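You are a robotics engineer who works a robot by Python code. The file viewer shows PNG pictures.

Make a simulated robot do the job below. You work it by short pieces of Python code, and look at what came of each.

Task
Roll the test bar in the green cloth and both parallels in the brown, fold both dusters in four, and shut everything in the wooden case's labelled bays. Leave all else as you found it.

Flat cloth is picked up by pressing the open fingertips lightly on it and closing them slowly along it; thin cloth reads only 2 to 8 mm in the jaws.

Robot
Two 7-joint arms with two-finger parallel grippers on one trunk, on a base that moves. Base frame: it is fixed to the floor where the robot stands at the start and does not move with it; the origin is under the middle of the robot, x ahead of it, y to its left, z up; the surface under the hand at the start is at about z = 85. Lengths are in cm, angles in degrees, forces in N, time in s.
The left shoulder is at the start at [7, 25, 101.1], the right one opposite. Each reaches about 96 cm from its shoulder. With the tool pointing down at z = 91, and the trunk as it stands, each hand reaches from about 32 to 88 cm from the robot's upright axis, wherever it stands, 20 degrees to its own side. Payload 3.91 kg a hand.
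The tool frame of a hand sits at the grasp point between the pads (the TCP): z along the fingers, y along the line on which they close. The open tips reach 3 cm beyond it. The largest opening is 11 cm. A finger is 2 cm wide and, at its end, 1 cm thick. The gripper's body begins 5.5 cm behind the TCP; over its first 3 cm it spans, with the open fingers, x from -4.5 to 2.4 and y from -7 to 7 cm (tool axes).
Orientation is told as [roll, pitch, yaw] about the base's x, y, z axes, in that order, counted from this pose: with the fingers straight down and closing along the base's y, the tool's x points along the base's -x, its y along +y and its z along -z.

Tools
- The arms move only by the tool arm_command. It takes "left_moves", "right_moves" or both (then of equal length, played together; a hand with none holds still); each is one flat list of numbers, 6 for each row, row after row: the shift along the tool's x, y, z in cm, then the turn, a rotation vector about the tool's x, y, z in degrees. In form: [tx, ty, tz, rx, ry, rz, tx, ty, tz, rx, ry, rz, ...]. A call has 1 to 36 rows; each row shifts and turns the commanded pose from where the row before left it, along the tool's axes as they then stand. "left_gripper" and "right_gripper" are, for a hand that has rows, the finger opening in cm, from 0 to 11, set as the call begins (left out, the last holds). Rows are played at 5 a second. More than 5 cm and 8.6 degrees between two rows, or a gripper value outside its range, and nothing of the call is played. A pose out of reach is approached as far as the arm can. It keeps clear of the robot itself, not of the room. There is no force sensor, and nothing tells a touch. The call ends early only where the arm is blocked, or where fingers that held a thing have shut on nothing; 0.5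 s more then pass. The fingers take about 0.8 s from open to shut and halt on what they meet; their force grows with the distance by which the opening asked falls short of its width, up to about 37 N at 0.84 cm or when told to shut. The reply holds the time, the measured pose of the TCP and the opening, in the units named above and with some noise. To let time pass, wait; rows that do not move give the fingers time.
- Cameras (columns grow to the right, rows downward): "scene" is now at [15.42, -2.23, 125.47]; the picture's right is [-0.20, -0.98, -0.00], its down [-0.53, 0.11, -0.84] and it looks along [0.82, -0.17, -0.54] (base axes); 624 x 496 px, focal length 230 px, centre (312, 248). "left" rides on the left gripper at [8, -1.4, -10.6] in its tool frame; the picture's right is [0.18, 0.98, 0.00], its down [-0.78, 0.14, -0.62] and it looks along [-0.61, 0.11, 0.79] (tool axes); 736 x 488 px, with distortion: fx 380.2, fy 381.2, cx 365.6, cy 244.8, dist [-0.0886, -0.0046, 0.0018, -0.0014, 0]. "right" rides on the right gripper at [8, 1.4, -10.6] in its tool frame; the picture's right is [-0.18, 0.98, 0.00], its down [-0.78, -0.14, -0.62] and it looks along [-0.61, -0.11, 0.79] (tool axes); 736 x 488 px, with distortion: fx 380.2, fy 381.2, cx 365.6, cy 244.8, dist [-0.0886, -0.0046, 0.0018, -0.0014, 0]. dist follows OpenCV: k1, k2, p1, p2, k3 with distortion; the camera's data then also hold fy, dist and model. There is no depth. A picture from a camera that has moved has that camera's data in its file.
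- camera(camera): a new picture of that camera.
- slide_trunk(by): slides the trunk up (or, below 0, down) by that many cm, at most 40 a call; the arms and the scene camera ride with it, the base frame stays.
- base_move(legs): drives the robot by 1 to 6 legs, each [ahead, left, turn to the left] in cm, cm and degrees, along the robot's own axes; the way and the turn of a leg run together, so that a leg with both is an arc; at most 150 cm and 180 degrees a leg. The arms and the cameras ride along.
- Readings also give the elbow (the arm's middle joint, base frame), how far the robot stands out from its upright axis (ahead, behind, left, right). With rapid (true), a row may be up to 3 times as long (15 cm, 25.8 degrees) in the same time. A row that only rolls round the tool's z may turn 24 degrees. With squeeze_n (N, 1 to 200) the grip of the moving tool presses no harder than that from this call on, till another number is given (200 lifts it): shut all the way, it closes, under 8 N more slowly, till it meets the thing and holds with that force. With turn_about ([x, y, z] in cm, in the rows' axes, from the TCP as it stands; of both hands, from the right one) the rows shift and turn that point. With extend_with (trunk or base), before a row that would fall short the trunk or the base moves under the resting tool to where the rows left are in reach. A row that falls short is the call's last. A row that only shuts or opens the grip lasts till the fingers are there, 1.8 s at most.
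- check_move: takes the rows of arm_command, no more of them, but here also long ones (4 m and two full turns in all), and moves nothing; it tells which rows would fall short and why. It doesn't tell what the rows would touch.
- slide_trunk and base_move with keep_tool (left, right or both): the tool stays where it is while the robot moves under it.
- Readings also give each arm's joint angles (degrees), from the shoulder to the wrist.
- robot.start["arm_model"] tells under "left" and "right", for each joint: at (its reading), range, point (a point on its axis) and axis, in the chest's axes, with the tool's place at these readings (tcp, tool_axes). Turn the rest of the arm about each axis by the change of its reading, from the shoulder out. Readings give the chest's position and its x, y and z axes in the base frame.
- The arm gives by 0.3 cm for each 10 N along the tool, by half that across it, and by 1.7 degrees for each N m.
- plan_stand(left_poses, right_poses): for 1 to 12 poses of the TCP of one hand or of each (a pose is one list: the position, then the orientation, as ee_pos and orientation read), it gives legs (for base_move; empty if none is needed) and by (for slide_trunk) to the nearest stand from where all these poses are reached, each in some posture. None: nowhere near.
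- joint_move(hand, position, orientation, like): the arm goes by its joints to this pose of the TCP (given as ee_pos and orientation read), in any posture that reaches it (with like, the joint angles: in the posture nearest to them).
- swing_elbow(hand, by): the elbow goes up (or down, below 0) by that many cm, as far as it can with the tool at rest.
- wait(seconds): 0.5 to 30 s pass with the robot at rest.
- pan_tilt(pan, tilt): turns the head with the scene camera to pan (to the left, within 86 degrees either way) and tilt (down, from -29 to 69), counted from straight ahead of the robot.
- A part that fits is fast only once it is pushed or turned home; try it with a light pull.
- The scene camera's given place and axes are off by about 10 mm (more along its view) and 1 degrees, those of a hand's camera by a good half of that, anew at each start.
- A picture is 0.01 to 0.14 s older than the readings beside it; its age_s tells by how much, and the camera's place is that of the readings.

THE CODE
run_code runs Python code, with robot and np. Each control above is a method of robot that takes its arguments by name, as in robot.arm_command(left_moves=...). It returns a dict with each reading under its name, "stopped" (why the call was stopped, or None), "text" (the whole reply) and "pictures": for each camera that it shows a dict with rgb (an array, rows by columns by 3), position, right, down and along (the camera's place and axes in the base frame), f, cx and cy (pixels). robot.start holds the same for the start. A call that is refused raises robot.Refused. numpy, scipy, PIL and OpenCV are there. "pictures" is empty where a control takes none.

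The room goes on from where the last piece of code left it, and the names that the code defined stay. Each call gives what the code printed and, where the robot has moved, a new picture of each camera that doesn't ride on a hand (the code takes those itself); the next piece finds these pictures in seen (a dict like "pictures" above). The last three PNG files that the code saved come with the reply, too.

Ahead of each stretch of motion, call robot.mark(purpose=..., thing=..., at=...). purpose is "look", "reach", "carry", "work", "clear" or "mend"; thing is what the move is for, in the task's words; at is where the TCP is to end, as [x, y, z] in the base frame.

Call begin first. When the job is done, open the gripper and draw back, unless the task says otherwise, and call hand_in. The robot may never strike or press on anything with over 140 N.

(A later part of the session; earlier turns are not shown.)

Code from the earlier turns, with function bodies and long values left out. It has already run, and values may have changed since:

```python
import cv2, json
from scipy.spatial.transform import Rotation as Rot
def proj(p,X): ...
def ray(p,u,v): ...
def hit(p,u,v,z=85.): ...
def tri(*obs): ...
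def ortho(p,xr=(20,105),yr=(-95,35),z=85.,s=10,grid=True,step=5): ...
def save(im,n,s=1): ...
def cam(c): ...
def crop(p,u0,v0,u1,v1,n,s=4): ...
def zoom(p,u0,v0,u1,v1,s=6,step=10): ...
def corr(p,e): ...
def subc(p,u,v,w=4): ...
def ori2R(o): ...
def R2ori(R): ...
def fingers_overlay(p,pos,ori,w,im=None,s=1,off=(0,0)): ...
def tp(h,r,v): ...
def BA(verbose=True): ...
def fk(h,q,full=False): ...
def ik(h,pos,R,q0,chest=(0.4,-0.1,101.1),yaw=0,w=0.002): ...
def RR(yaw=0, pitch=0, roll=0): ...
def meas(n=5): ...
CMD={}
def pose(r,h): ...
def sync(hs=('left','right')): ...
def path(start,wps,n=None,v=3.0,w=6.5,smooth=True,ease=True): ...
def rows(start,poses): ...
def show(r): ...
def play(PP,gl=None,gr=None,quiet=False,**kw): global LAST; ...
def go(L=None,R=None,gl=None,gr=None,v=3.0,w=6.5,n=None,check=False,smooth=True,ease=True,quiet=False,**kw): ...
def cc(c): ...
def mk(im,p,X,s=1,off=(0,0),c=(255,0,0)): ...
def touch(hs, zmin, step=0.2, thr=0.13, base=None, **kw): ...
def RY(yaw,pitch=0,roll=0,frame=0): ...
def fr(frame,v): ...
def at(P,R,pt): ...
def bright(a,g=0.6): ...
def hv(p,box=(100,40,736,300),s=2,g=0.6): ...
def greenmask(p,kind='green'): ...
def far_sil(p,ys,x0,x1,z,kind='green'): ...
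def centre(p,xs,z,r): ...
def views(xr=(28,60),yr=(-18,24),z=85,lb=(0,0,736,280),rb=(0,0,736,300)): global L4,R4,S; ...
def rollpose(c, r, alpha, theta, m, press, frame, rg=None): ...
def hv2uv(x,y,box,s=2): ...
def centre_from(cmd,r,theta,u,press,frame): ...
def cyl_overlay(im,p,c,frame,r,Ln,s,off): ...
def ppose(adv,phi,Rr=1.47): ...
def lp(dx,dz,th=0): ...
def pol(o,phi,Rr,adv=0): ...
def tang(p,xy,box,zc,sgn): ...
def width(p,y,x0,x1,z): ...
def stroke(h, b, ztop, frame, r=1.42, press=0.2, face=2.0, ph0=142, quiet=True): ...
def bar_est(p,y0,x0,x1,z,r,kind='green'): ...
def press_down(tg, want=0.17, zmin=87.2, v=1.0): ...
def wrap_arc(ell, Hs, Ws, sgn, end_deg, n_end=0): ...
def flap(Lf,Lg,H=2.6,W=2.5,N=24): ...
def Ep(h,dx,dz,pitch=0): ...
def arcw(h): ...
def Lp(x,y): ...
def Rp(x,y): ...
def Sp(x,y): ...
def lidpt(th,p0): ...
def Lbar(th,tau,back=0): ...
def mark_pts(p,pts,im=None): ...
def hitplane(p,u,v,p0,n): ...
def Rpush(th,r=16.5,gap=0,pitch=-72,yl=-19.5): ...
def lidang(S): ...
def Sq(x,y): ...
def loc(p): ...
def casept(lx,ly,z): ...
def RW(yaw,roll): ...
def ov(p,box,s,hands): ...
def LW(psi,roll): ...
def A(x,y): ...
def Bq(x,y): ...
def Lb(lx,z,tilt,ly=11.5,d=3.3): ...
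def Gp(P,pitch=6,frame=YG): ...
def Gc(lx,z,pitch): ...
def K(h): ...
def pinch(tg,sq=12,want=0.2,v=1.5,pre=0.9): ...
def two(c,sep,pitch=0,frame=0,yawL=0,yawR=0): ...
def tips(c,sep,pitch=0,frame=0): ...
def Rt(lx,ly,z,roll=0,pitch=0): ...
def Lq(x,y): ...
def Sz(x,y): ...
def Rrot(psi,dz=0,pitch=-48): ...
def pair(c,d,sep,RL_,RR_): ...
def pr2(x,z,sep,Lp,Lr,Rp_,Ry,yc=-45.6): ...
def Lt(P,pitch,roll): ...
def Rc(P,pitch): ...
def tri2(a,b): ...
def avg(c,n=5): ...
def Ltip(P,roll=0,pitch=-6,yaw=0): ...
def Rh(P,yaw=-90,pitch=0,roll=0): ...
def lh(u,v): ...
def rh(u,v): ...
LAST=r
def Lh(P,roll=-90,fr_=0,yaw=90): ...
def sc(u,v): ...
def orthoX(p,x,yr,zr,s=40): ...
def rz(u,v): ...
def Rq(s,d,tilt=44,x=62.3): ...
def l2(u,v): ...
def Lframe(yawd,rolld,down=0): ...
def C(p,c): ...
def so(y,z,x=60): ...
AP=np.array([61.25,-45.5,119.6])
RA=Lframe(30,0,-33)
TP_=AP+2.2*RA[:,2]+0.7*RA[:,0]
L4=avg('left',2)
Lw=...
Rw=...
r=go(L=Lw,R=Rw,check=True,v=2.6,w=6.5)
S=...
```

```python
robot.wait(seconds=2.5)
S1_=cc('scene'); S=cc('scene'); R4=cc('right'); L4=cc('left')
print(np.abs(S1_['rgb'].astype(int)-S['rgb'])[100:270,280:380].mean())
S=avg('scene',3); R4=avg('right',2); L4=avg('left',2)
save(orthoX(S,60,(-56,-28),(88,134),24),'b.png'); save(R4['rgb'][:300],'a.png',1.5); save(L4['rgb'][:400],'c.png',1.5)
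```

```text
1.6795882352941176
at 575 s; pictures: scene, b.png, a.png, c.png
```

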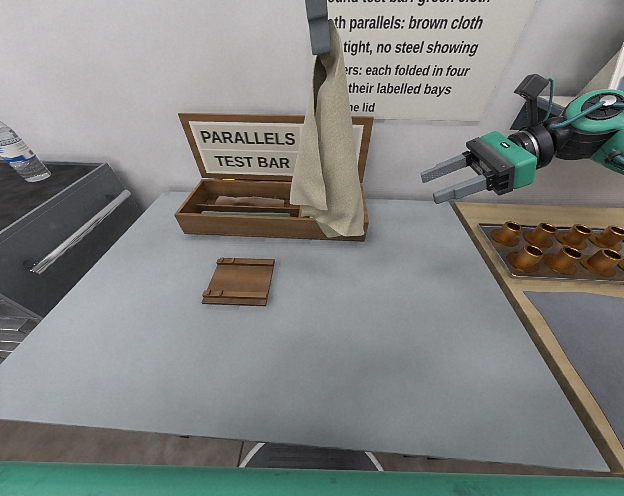

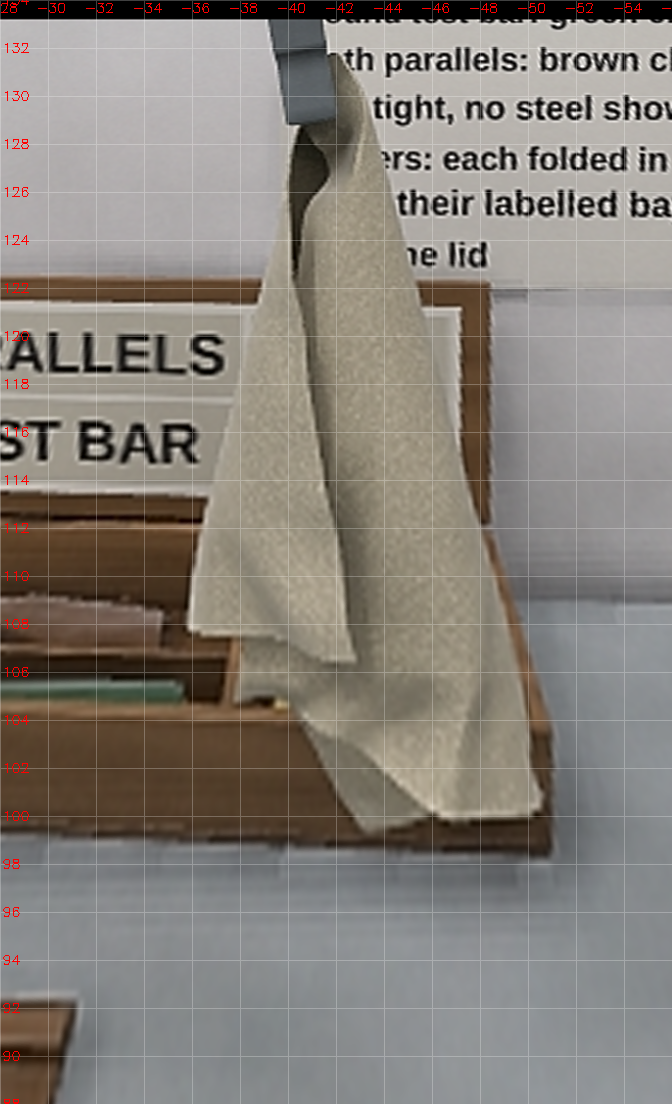

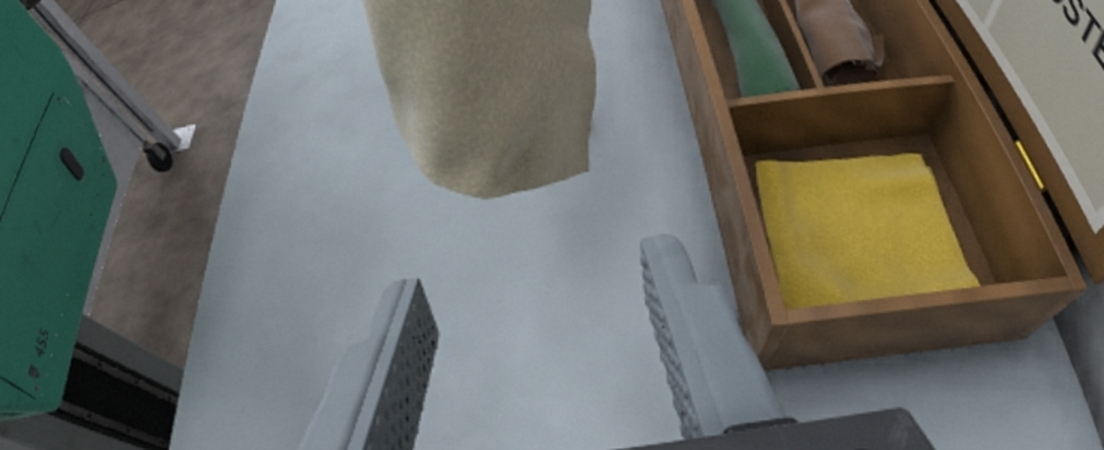

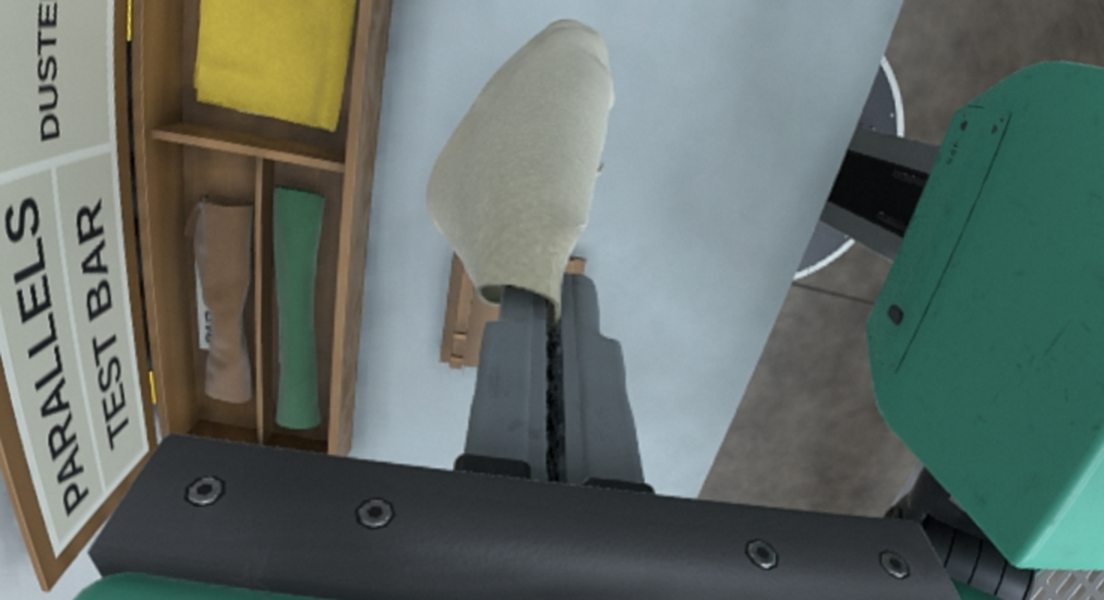

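```python
robot.mark(purpose='mend',thing='cream duster',at=[60,-41,134])
pl,Rl=CMD['left']
Lw=[at([60,-41,129+2*t],RY(90+180*t,0,-10*(1-t)),[0,0,3]) for t in (0.25,0.5,0.75,1)]
Rw=[(np.array([62,-61,109]),RY(-90,0,76))]
r=go(L=Lw,R=Rw,check=True,v=2.6,w=7.5)
q=np.array(LAST['right_joint angles']); q,e,pts=ik('right',*Rw[0],q,chest=LAST['chest position']); print(np.round(q),np.round(pts[3]))
if 'every row' in r['text']:
    go(L=Lw,R=Rw,v=2.6,w=7.5,quiet=True); print(LAST['left_elbow'],LAST['right_elbow'],LAST['left_joint angles'],LAST['left_width'])
    S=avg('scene',3); R4=avg('right',2); L4=avg('left',2)
    save(orthoX(S,60,(-56,-28),(88,134),24),'b.png'); save(R4['rgb'][:300],'a.png',1.5); save(L4['rgb'][:400],'c.png',1.5)
```

```text
29 rows; every row is in reach
[ 102.   69. -101.  110.  -13.   50.  -80.] [  33. -102.  114.]
[35.5, -13.3, 146.58] [32.39, -101.97, 114.17] [153.8, 5.2, -122.7, 70.9, -24.8, 97.0, 140.3] 0.2
at 583 s; pictures: scene, b.png, a.png, c.png
```

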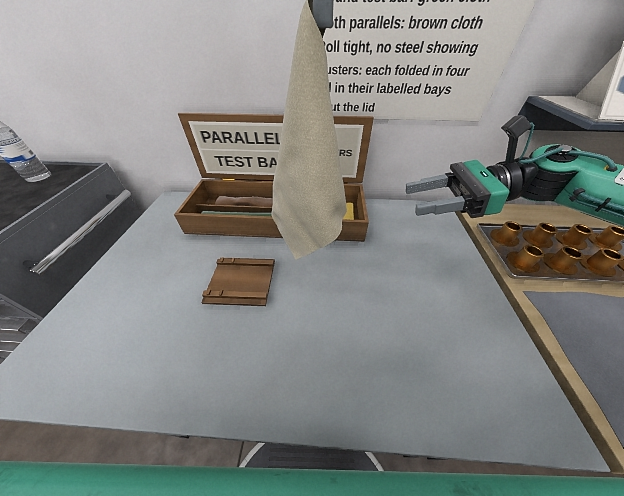

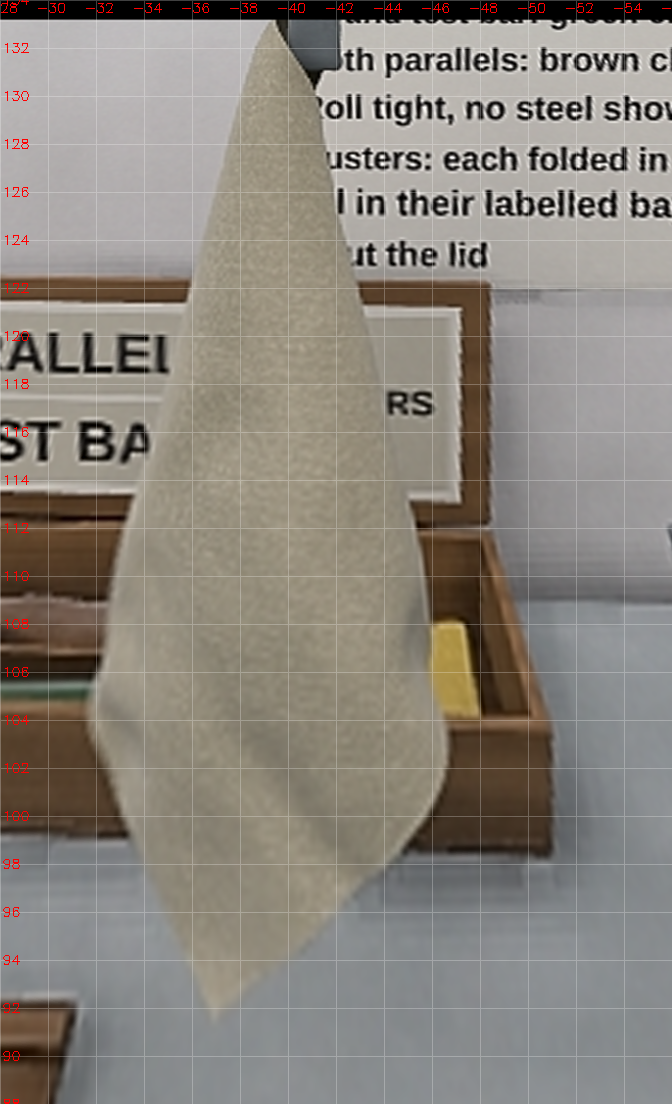

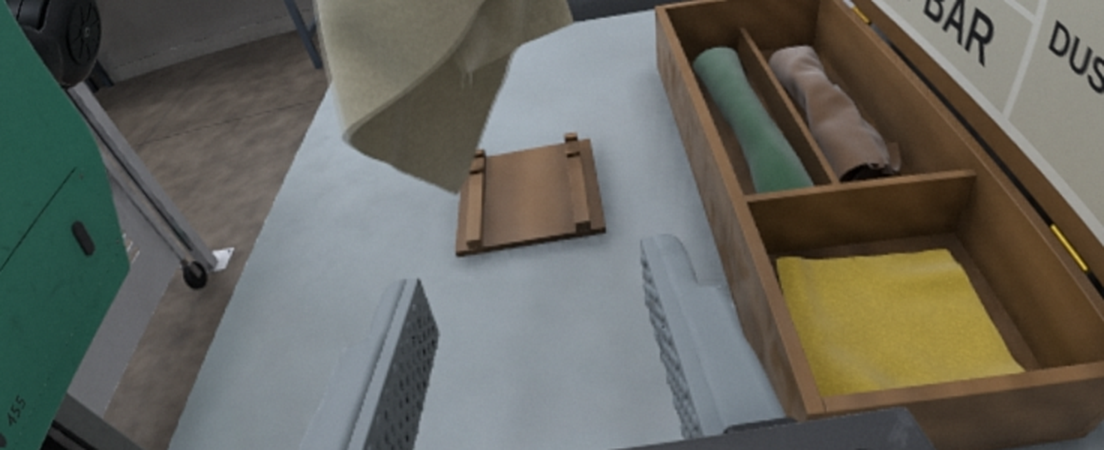

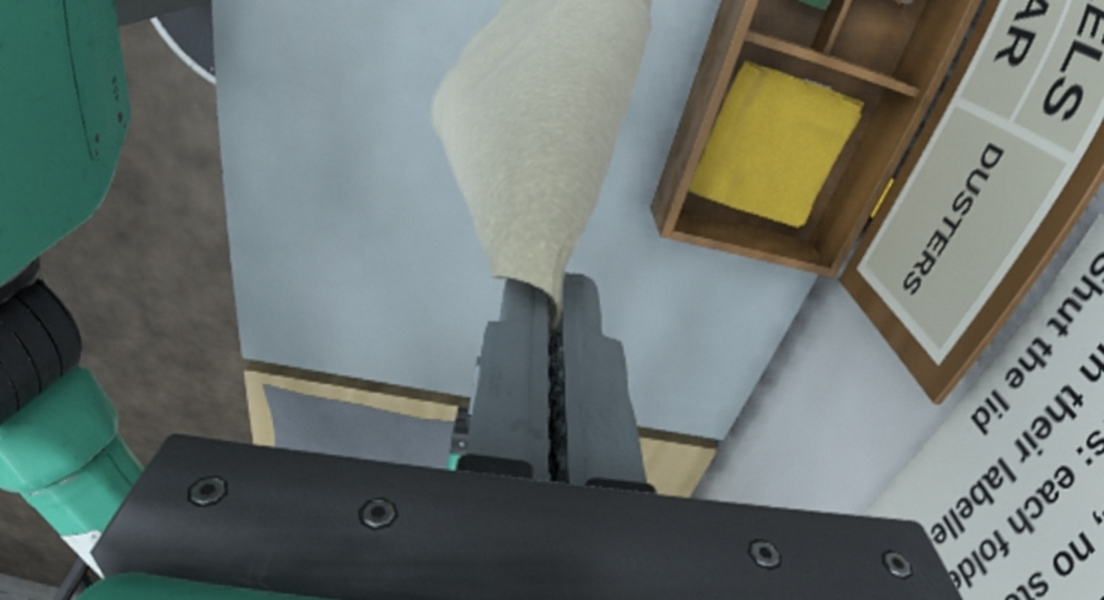

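```python
Lw=[at([60,-41,131],RY(270-90*t,0,0),[0,0,3]) for t in (0.5,1)]
go(L=Lw,v=2.6,w=7,quiet=True); print(LAST['left_elbow'],LAST['left_width'])
S=avg('scene',3); R4=avg('right',2); L4=avg('left',2)
save(orthoX(S,60,(-56,-28),(88,134),24),'b.png'); save(R4['rgb'][:300],'a.png',1.5); save(L4['rgb'][:400],'c.png',1.5)
```

```text
[41.9, -10.11, 142.0] 0.2
at 588 s; pictures: scene, b.png, a.png, c.png
```

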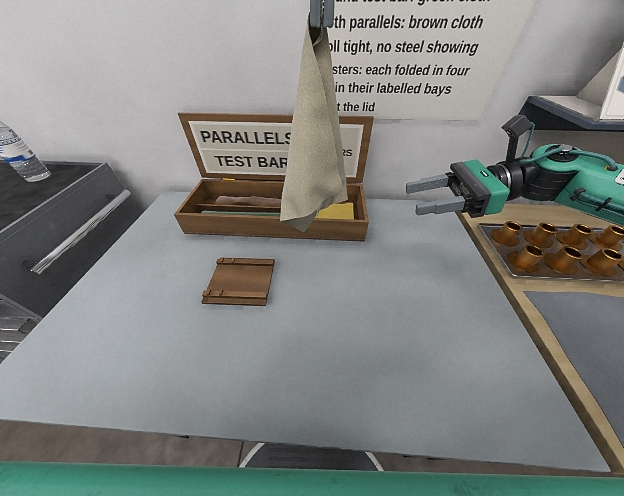

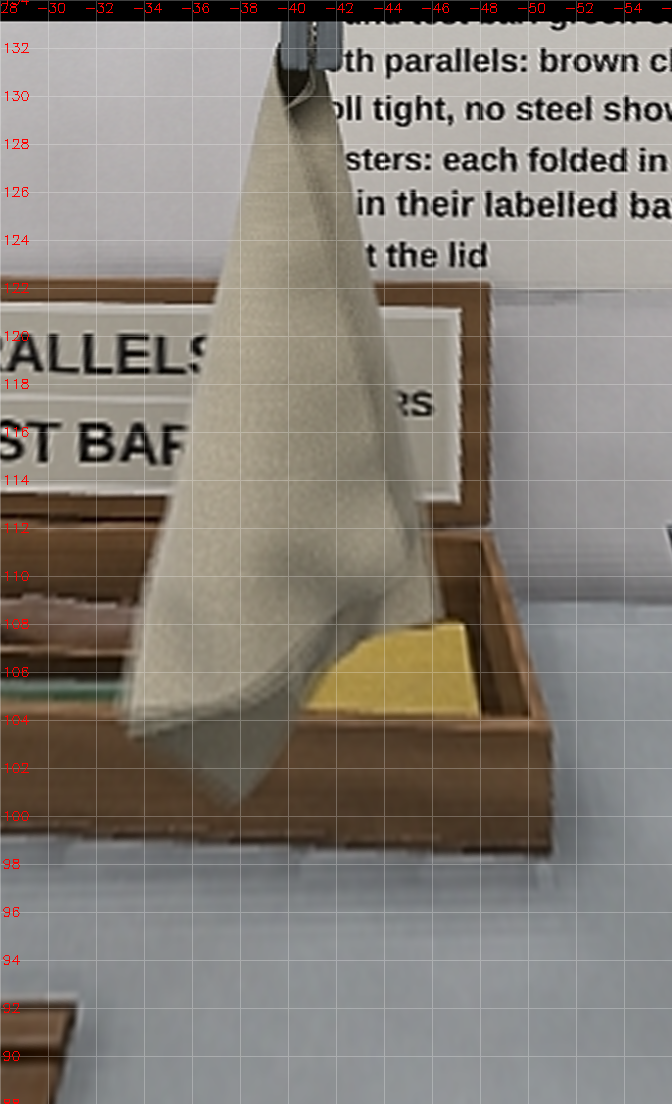

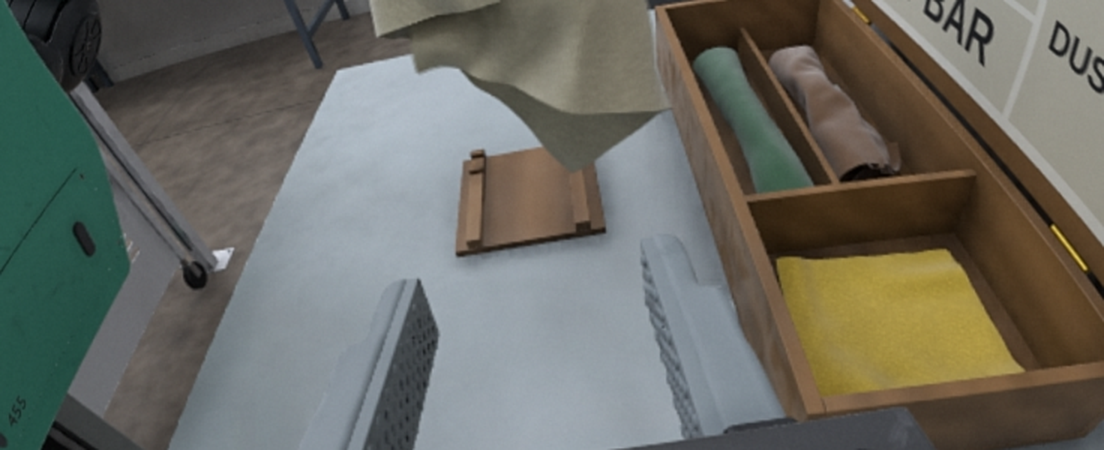

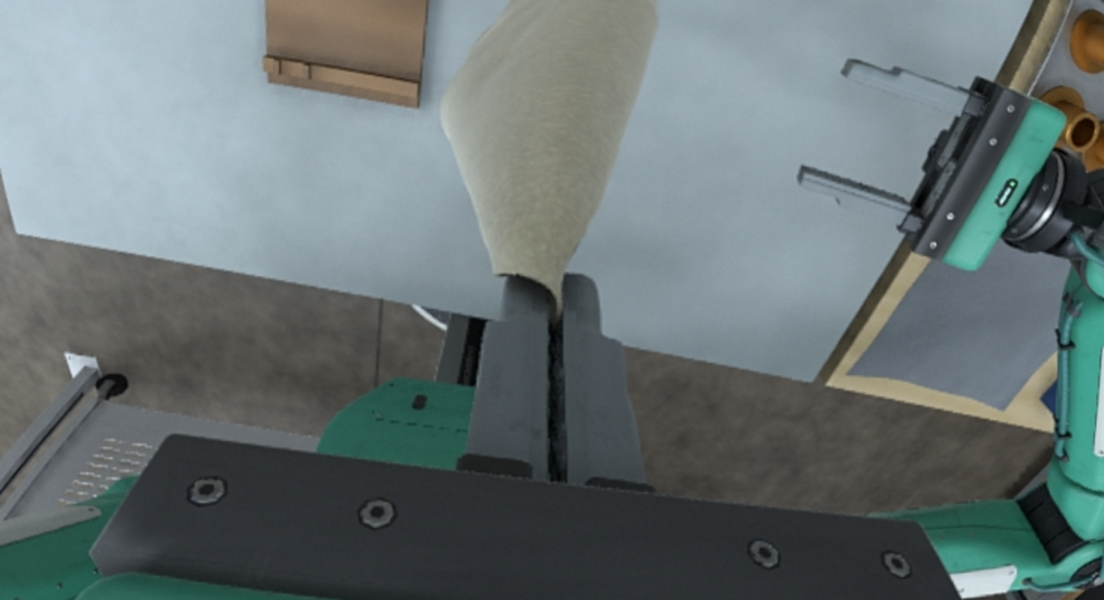

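```python
Rw=[(np.array([59,-58,110]),RY(-90,0,88))]
r=go(R=Rw,check=True,v=1.0,w=2)
q=np.array(LAST['right_joint angles']); q,e,pts=ik('right',*Rw[0],q,chest=LAST['chest position']); print(np.round(q),np.round(pts[3]))
if 'every row' in r['text']:
    go(R=Rw,v=1.0,w=2,quiet=True); print(LAST['right_elbow'])
    robot.wait(seconds=1.5)
    S=avg('scene',4); R4=avg('right',3)
    save(orthoX(S,58,(-52,-30),(96,122),42),'b.png'); save(bright(R4['rgb'][:230,170:520],0.9),'a.png',3.2)
```

```text
8 rows; every row is in reach
[ 94.  71. -96. 117.   0.  44. -91.] [  32. -102.  112.]
[31.78, -102.38, 112.5]
at 596 s; pictures: scene, b.png, a.png
```

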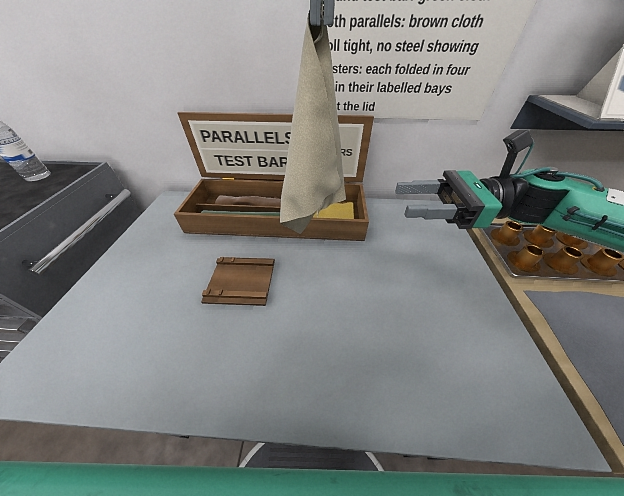

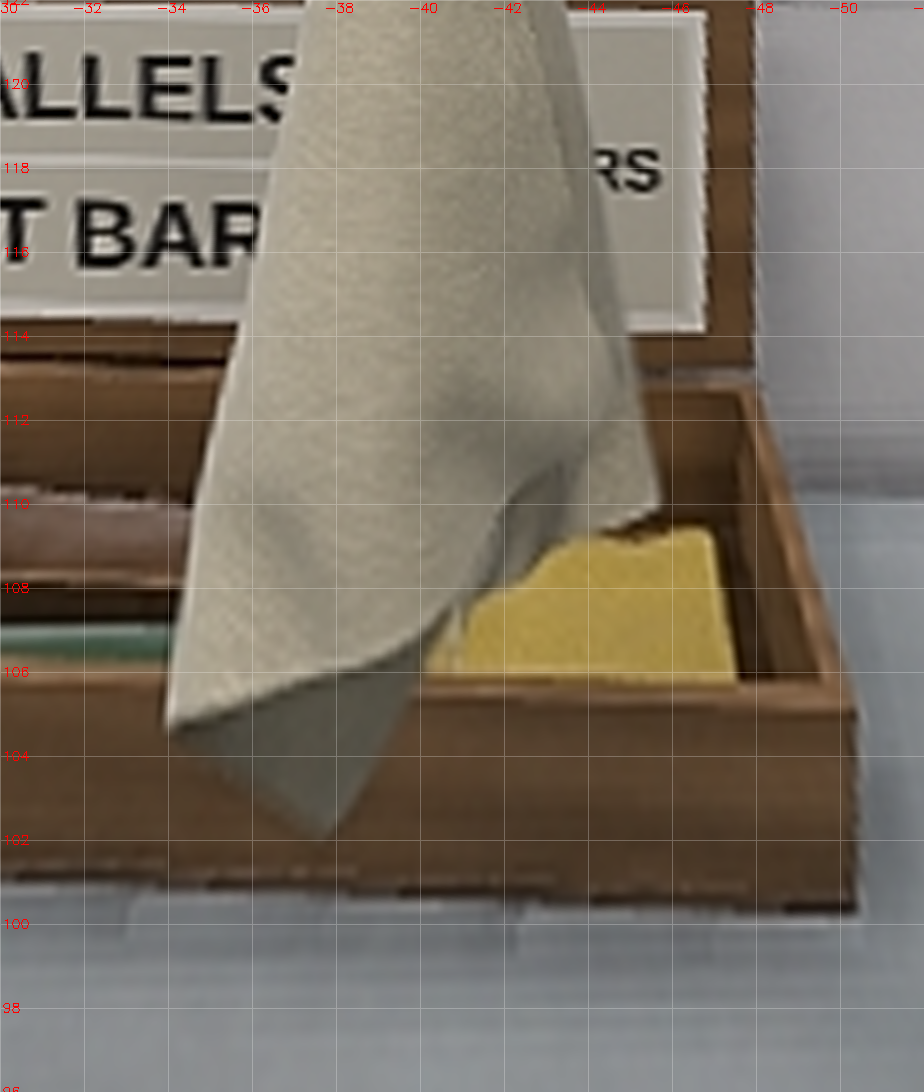

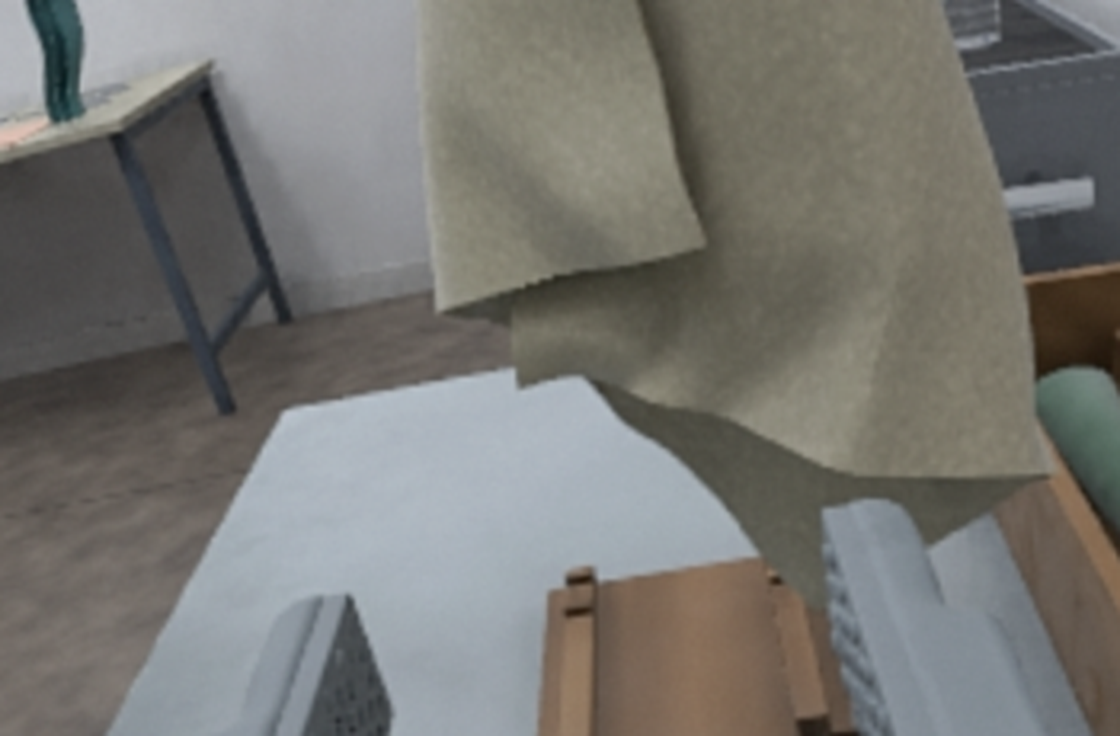

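```python
def r3(u,v): return (170+u/3.2,v/3.2)
print('LL',tri((S,*so(-45.7,109.9,58)),(R4,*r3(705,245))))
print('UR',tri((S,*so(-40.8,106.0,58)),(R4,*r3(520,388))))
print('UL',tri((S,*so(-37.7,102.0,58)),(R4,*r3(835,625))))
print('bend',tri((S,*so(-43.3,111.0,58)),(R4,*r3(438,312))), tri((S,*so(-41.5,108.3,58)),(R4,*r3(438,312))))
print(LAST['left_ee_pos'])
```

```text
LL (array([ 60.48, -45.58, 110.16]), array([1.63, 1.63]))
UR (array([ 56.56, -40.69, 107.47]), array([0.28, 0.28]))
UL (array([ 63.72, -37.13,  97.06]), array([0.21, 0.21]))
bend (array([ 56.3 , -43.43, 111.29]), array([0.71, 0.71])) (array([ 55.5 , -41.44, 110.08]), array([0.02, 0.02]))
[60.01, -41.01, 134.08]
at 596 s; pictures: none, as the robot has not moved
```

```python
print([np.round(hitplane(R4,*r3(705,245),[0,y,0],[0,1,0]),1) for y in (-42,-43,-44,-45,-46)])
Lw=[at([60,-41,131],RY(180-95*t,0,0),[0,0,3]) for t in (0.5,1)]
Rw=[(np.array([56.5,-55,109.5]),RY(-90,0,86))]
r=go(L=Lw,R=Rw,check=True,v=2.6,w=5.5)
if 'every row' in r['text']:
    go(L=Lw,R=Rw,gr=4,v=2.6,w=5.5,quiet=True); print(LAST['left_elbow'],LAST['right_elbow'])
    robot.wait(seconds=2.5)
    S=avg('scene',4); R4=avg('right',3)
    save(orthoX(S,57,(-52,-30),(96,122),42),'b.png'); save(bright(R4['rgb'][:230,170:520],0.9),'a.png',3.2)
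```

```text
[array([ 61.5, -42. , 110.5]), array([ 61.5, -43. , 110.8]), array([ 61.4, -44. , 111.1]), array([ 61.4, -45. , 111.4]), array([ 61.4, -46. , 111.7])]
21 rows; every row is in reach
[43.3, -9.81, 140.81] [32.29, -102.2, 112.8]
at 603 s; pictures: scene, b.png, a.png
```

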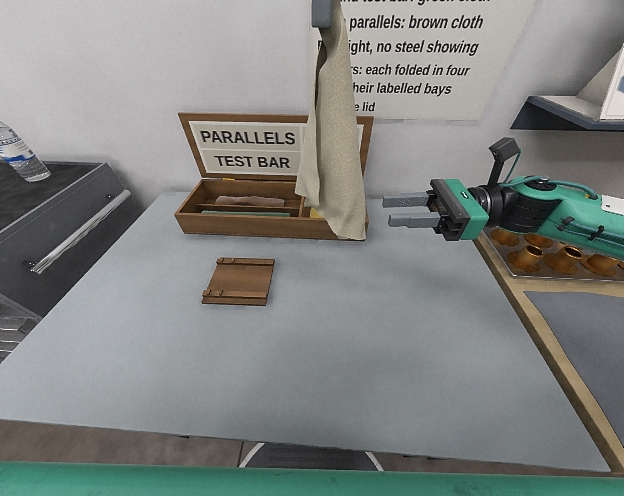

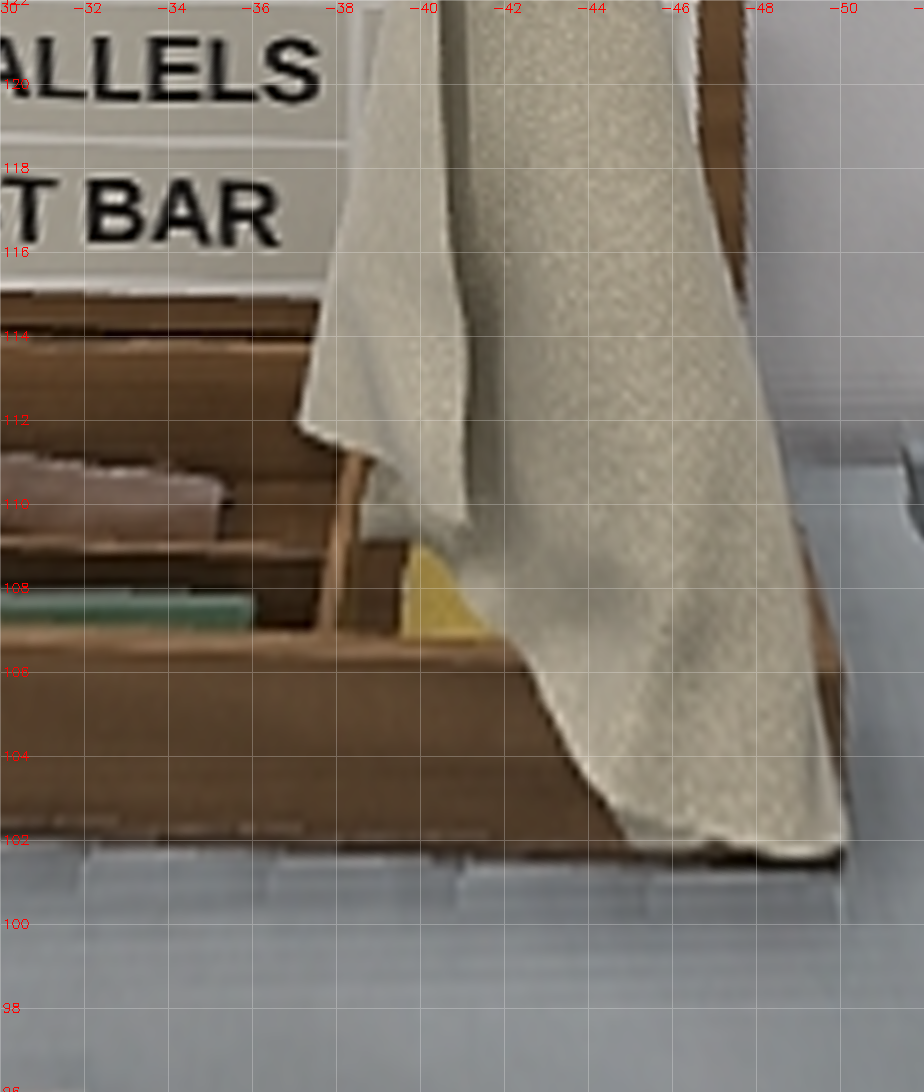

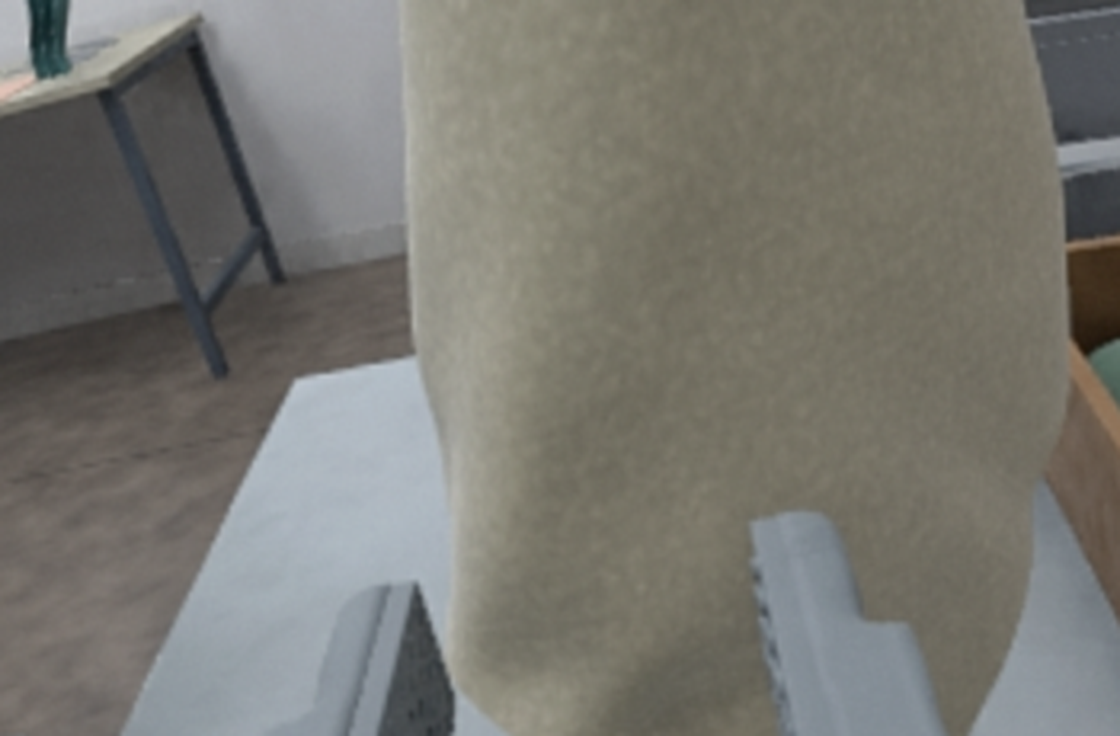

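```python
Lw=[at([61.5,-41,131],RY(118,0,0),[0,0,3])]
Rw=[(np.array([57.5,-54,111]),RY(-90,0,84))]
r=go(L=Lw,R=Rw,check=True,v=2,w=3.5)
if 'every row' in r['text']:
    go(L=Lw,R=Rw,v=2,w=3.5,quiet=True); print(LAST['left_elbow'],LAST['right_elbow'])
    robot.wait(seconds=1.0)
    S=avg('scene',4); R4=avg('right',3)
    save(orthoX(S,57.5,(-54,-32),(96,122),42),'b.png'); save(bright(R4['rgb'][:230,170:520],0.9),'a.png',3.2)
```

```text
12 rows; every row is in reach
[41.6, -11.1, 142.5] [33.69, -101.5, 113.89]
at 609 s; pictures: scene, b.png, a.png
```

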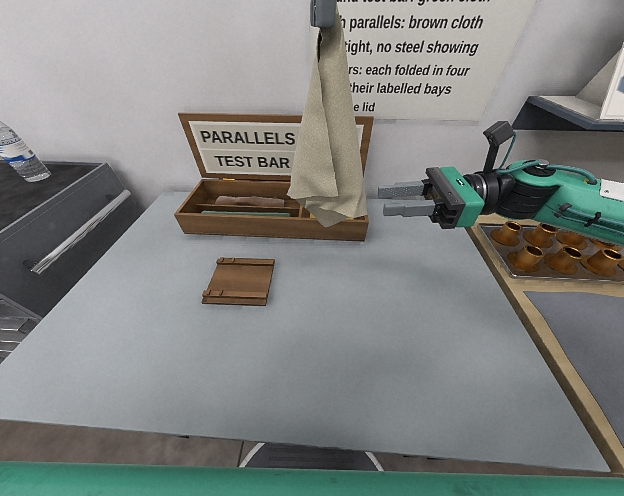

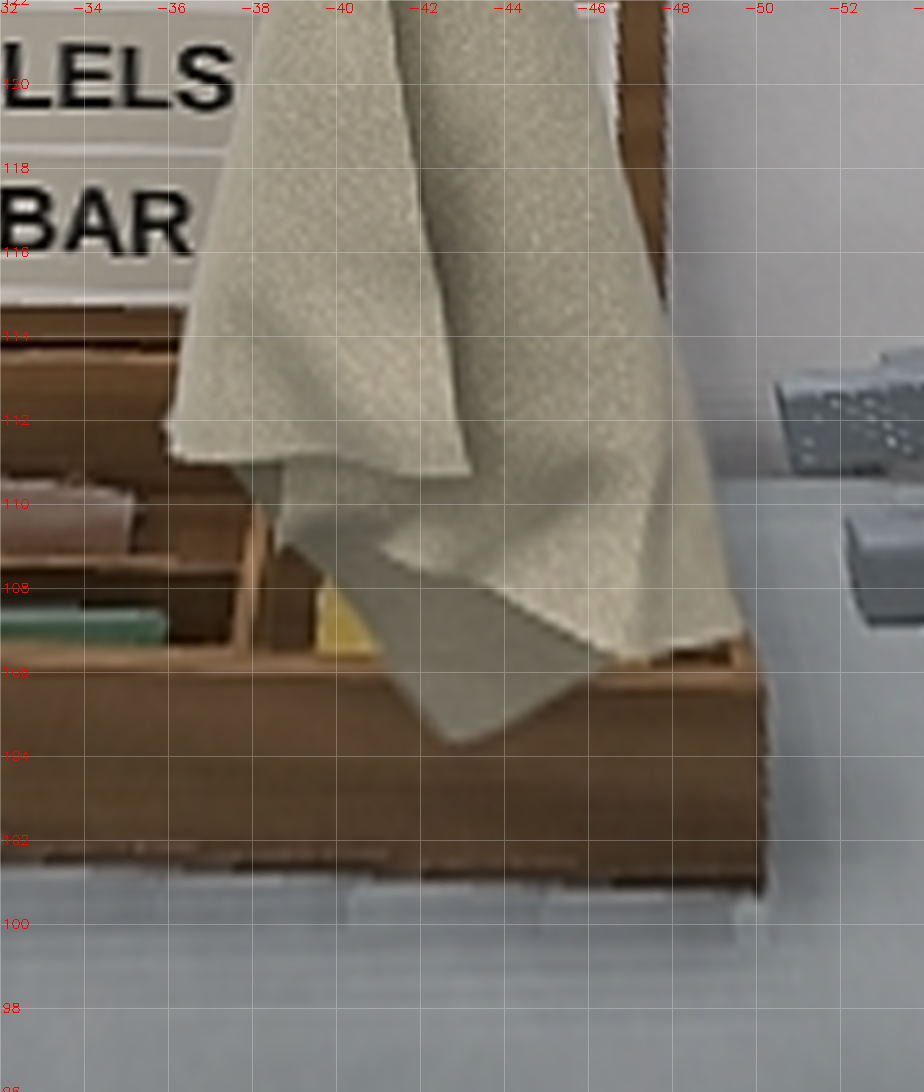

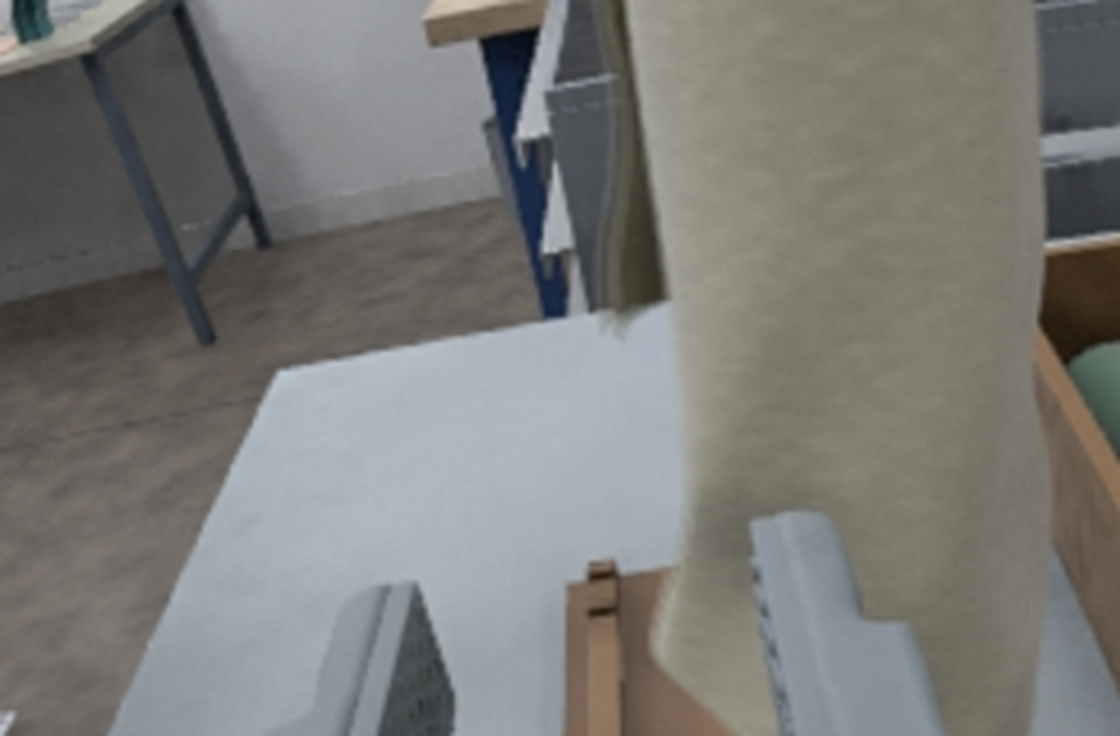

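```python
S=avg('scene',4); R4=avg('right',3)
save(bright(R4['rgb'][:230,170:520],0.9),'a.png',3.2); save(orthoX(S,57.5,(-54,-32),(96,122),30),'b.png')
print('LL',tri((S,*so(-43.2,110.7,57.5)),(R4,*r3(620,338))))
print('lobe bottom',tri((S,*so(-46.7,106.3,57.5)),(R4,*r3(652,645))))
for v in (0,150,300,450):
    u={0:625,150:650,300:668,450:687}[v]
    print(v,[np.round(hitplane(R4,*r3(u,v),[0,y,0],[0,1,0]),1) for y in (-44,-46,-48)])
print('flap edge',[np.round(hitplane(R4,*r3(u,v),[0,y,0],[0,1,0]),1) for u,v,y in ((600,0,-42),(615,150,-42.6),(608,290,-43))])
```

```text
LL (array([ 58.02, -43.13, 110.67]), array([0.28, 0.28]))
lobe bottom (array([ 57.7 , -46.57, 106.43]), array([0.27, 0.27]))
0 [array([ 59.3, -44. , 116.4]), array([ 59.3, -46. , 116.7]), array([ 59.3, -48. , 117.1])]
150 [array([ 59.3, -44. , 114.2]), array([ 59.3, -46. , 114.8]), array([ 59.3, -48. , 115.3])]
300 [array([ 59.1, -44. , 111.8]), array([ 59.2, -46. , 112.6]), array([ 59.2, -48. , 113.4])]
450 [array([ 59., -44., 109.]), array([ 59.1, -46. , 110.1]), array([ 59.1, -48. , 111.2])]
flap edge [array([ 58.9, -42. , 116.1]), array([ 58.7, -42.6, 113.9]), array([ 58.1, -43. , 111.8])]
at 609 s; pictures: a.png, b.png
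```

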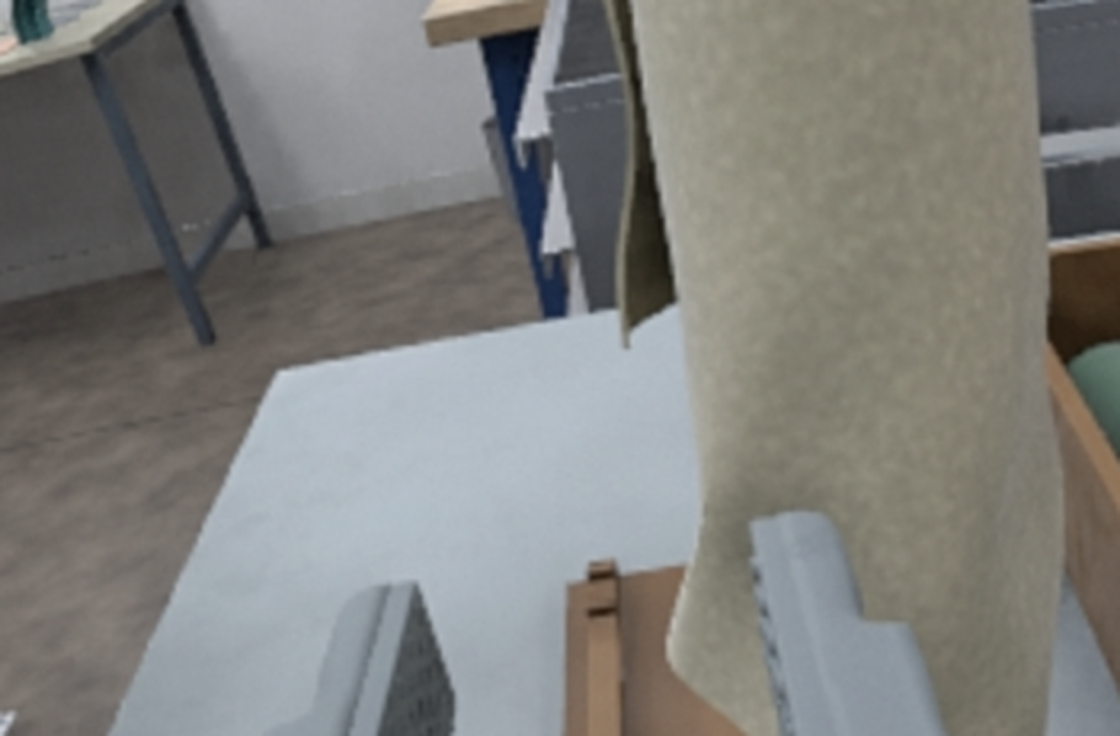

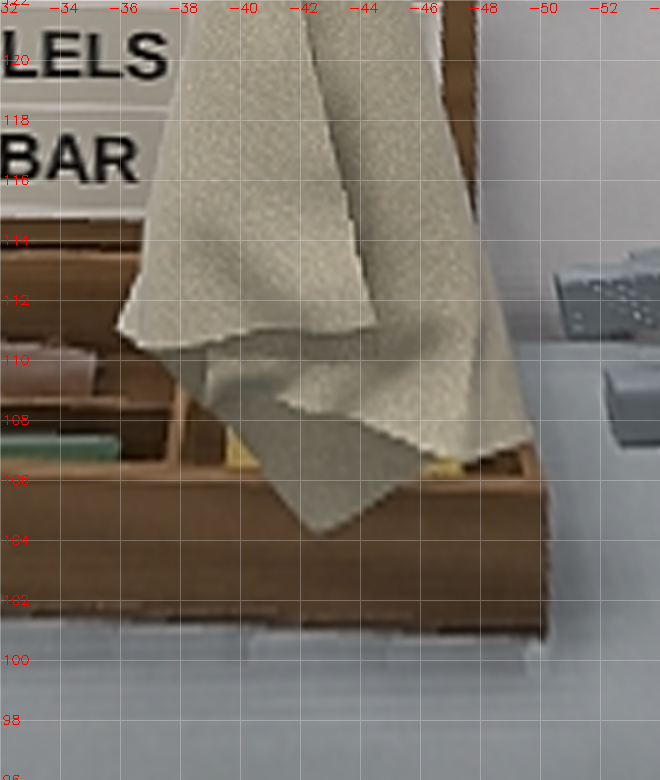

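```python
P_,e=tri((S,*so(-44.45,111.15,57.5)),(R4,*r3(626,348))); print(P_,e)
Pc=hitplane(R4,*r3(626,348),[0,P_[1]+0.3,0],[0,1,0]); print(Pc)
RG=Rot.from_euler('z',-6,degrees=True).as_matrix()@RY(-90,0,84)
print(np.round(RG[:,2],2))
robot.mark(purpose='mend',thing='cream duster',at=[56.8,-45,112])
Rw=[at([Pc[0]-1.55,-47.5,Pc[2]+1.4],RG,[0,0,3]),at([Pc[0]-1.1,Pc[1]+0.1,Pc[2]+1.15],RG,[0,0,3]),at([Pc[0]-0.9,Pc[1]+2.2,Pc[2]+0.95],RG,[0,0,3])]
r=go(R=Rw,check=True,v=1.0,w=3)
if 'every row' in r['text']:
    go(R=Rw,gr=3.0,v=1.0,w=3,quiet=True); print(LAST['right_elbow'])
    S=avg('scene',2); R4=avg('right',2)
    save(orthoX(S,57.5,(-54,-32),(96,122),30),'b.png'); save(bright(R4['rgb'][:330,170:520],0.9),'a.png',3.0)
```

```text
[ 58.16 -44.41 111.03] [0.28 0.28]
[ 58.3032506  -44.11       111.15616391]
[ 0.1   0.99 -0.1 ]
12 rows; every row is in reach
[39.89, -97.59, 116.28]
at 613 s; pictures: scene, b.png, a.png
```

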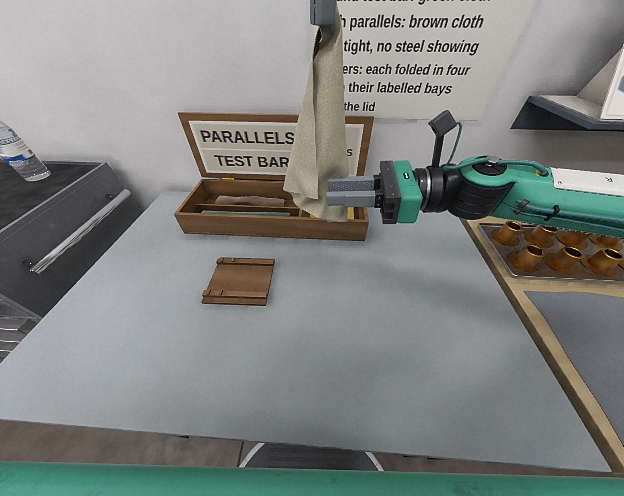

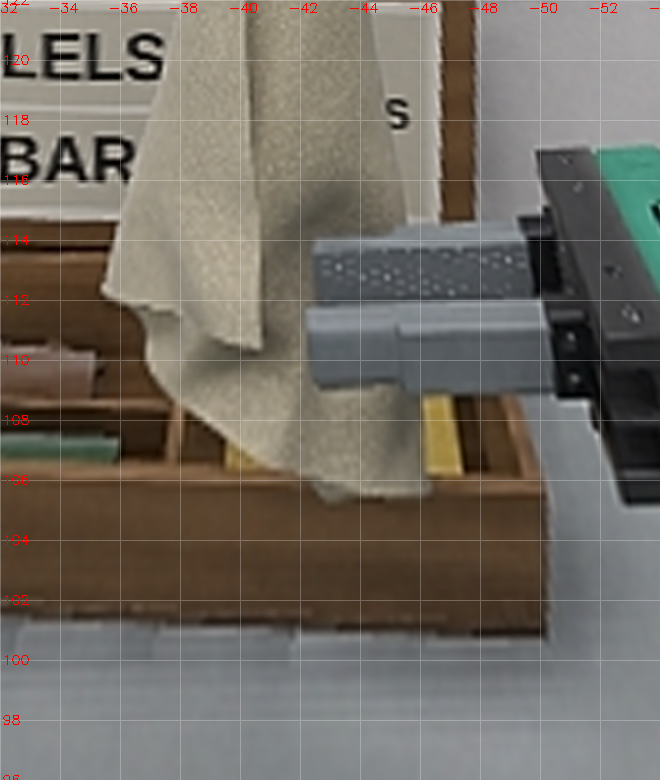

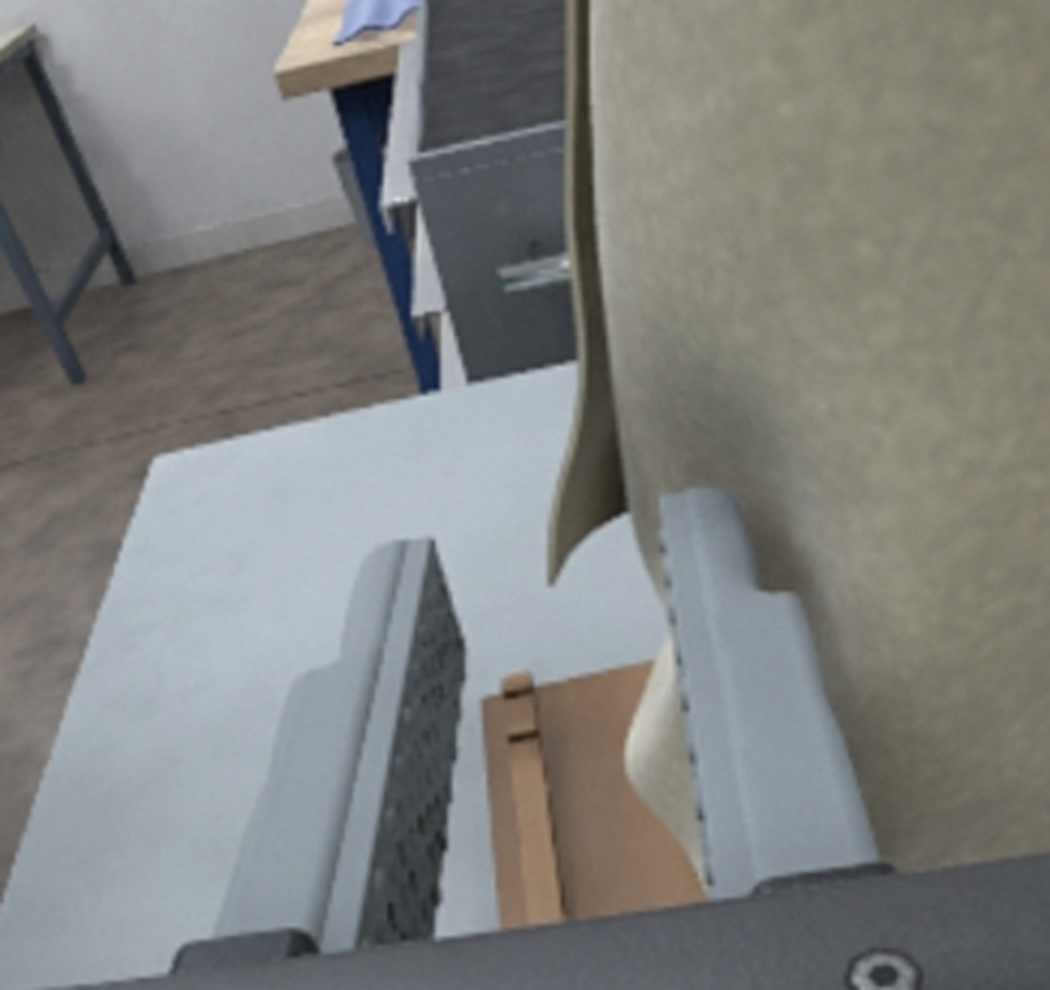

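```python
pr,Rr=CMD['right']
go(L=[at([61.5,-41.3,131],RY(136,0,0),[0,0,3])],R=[(pr+[-0.35,0,-0.1],Rr)],v=1,w=3.5,quiet=True)
S=avg('scene',2); R4=avg('right',2)
save(orthoX(S,57.5,(-54,-32),(96,122),30),'b.png'); save(bright(R4['rgb'][:330,170:520],0.9),'a.png',3.0)
```

```text
at 616 s; pictures: scene, b.png, a.png
```

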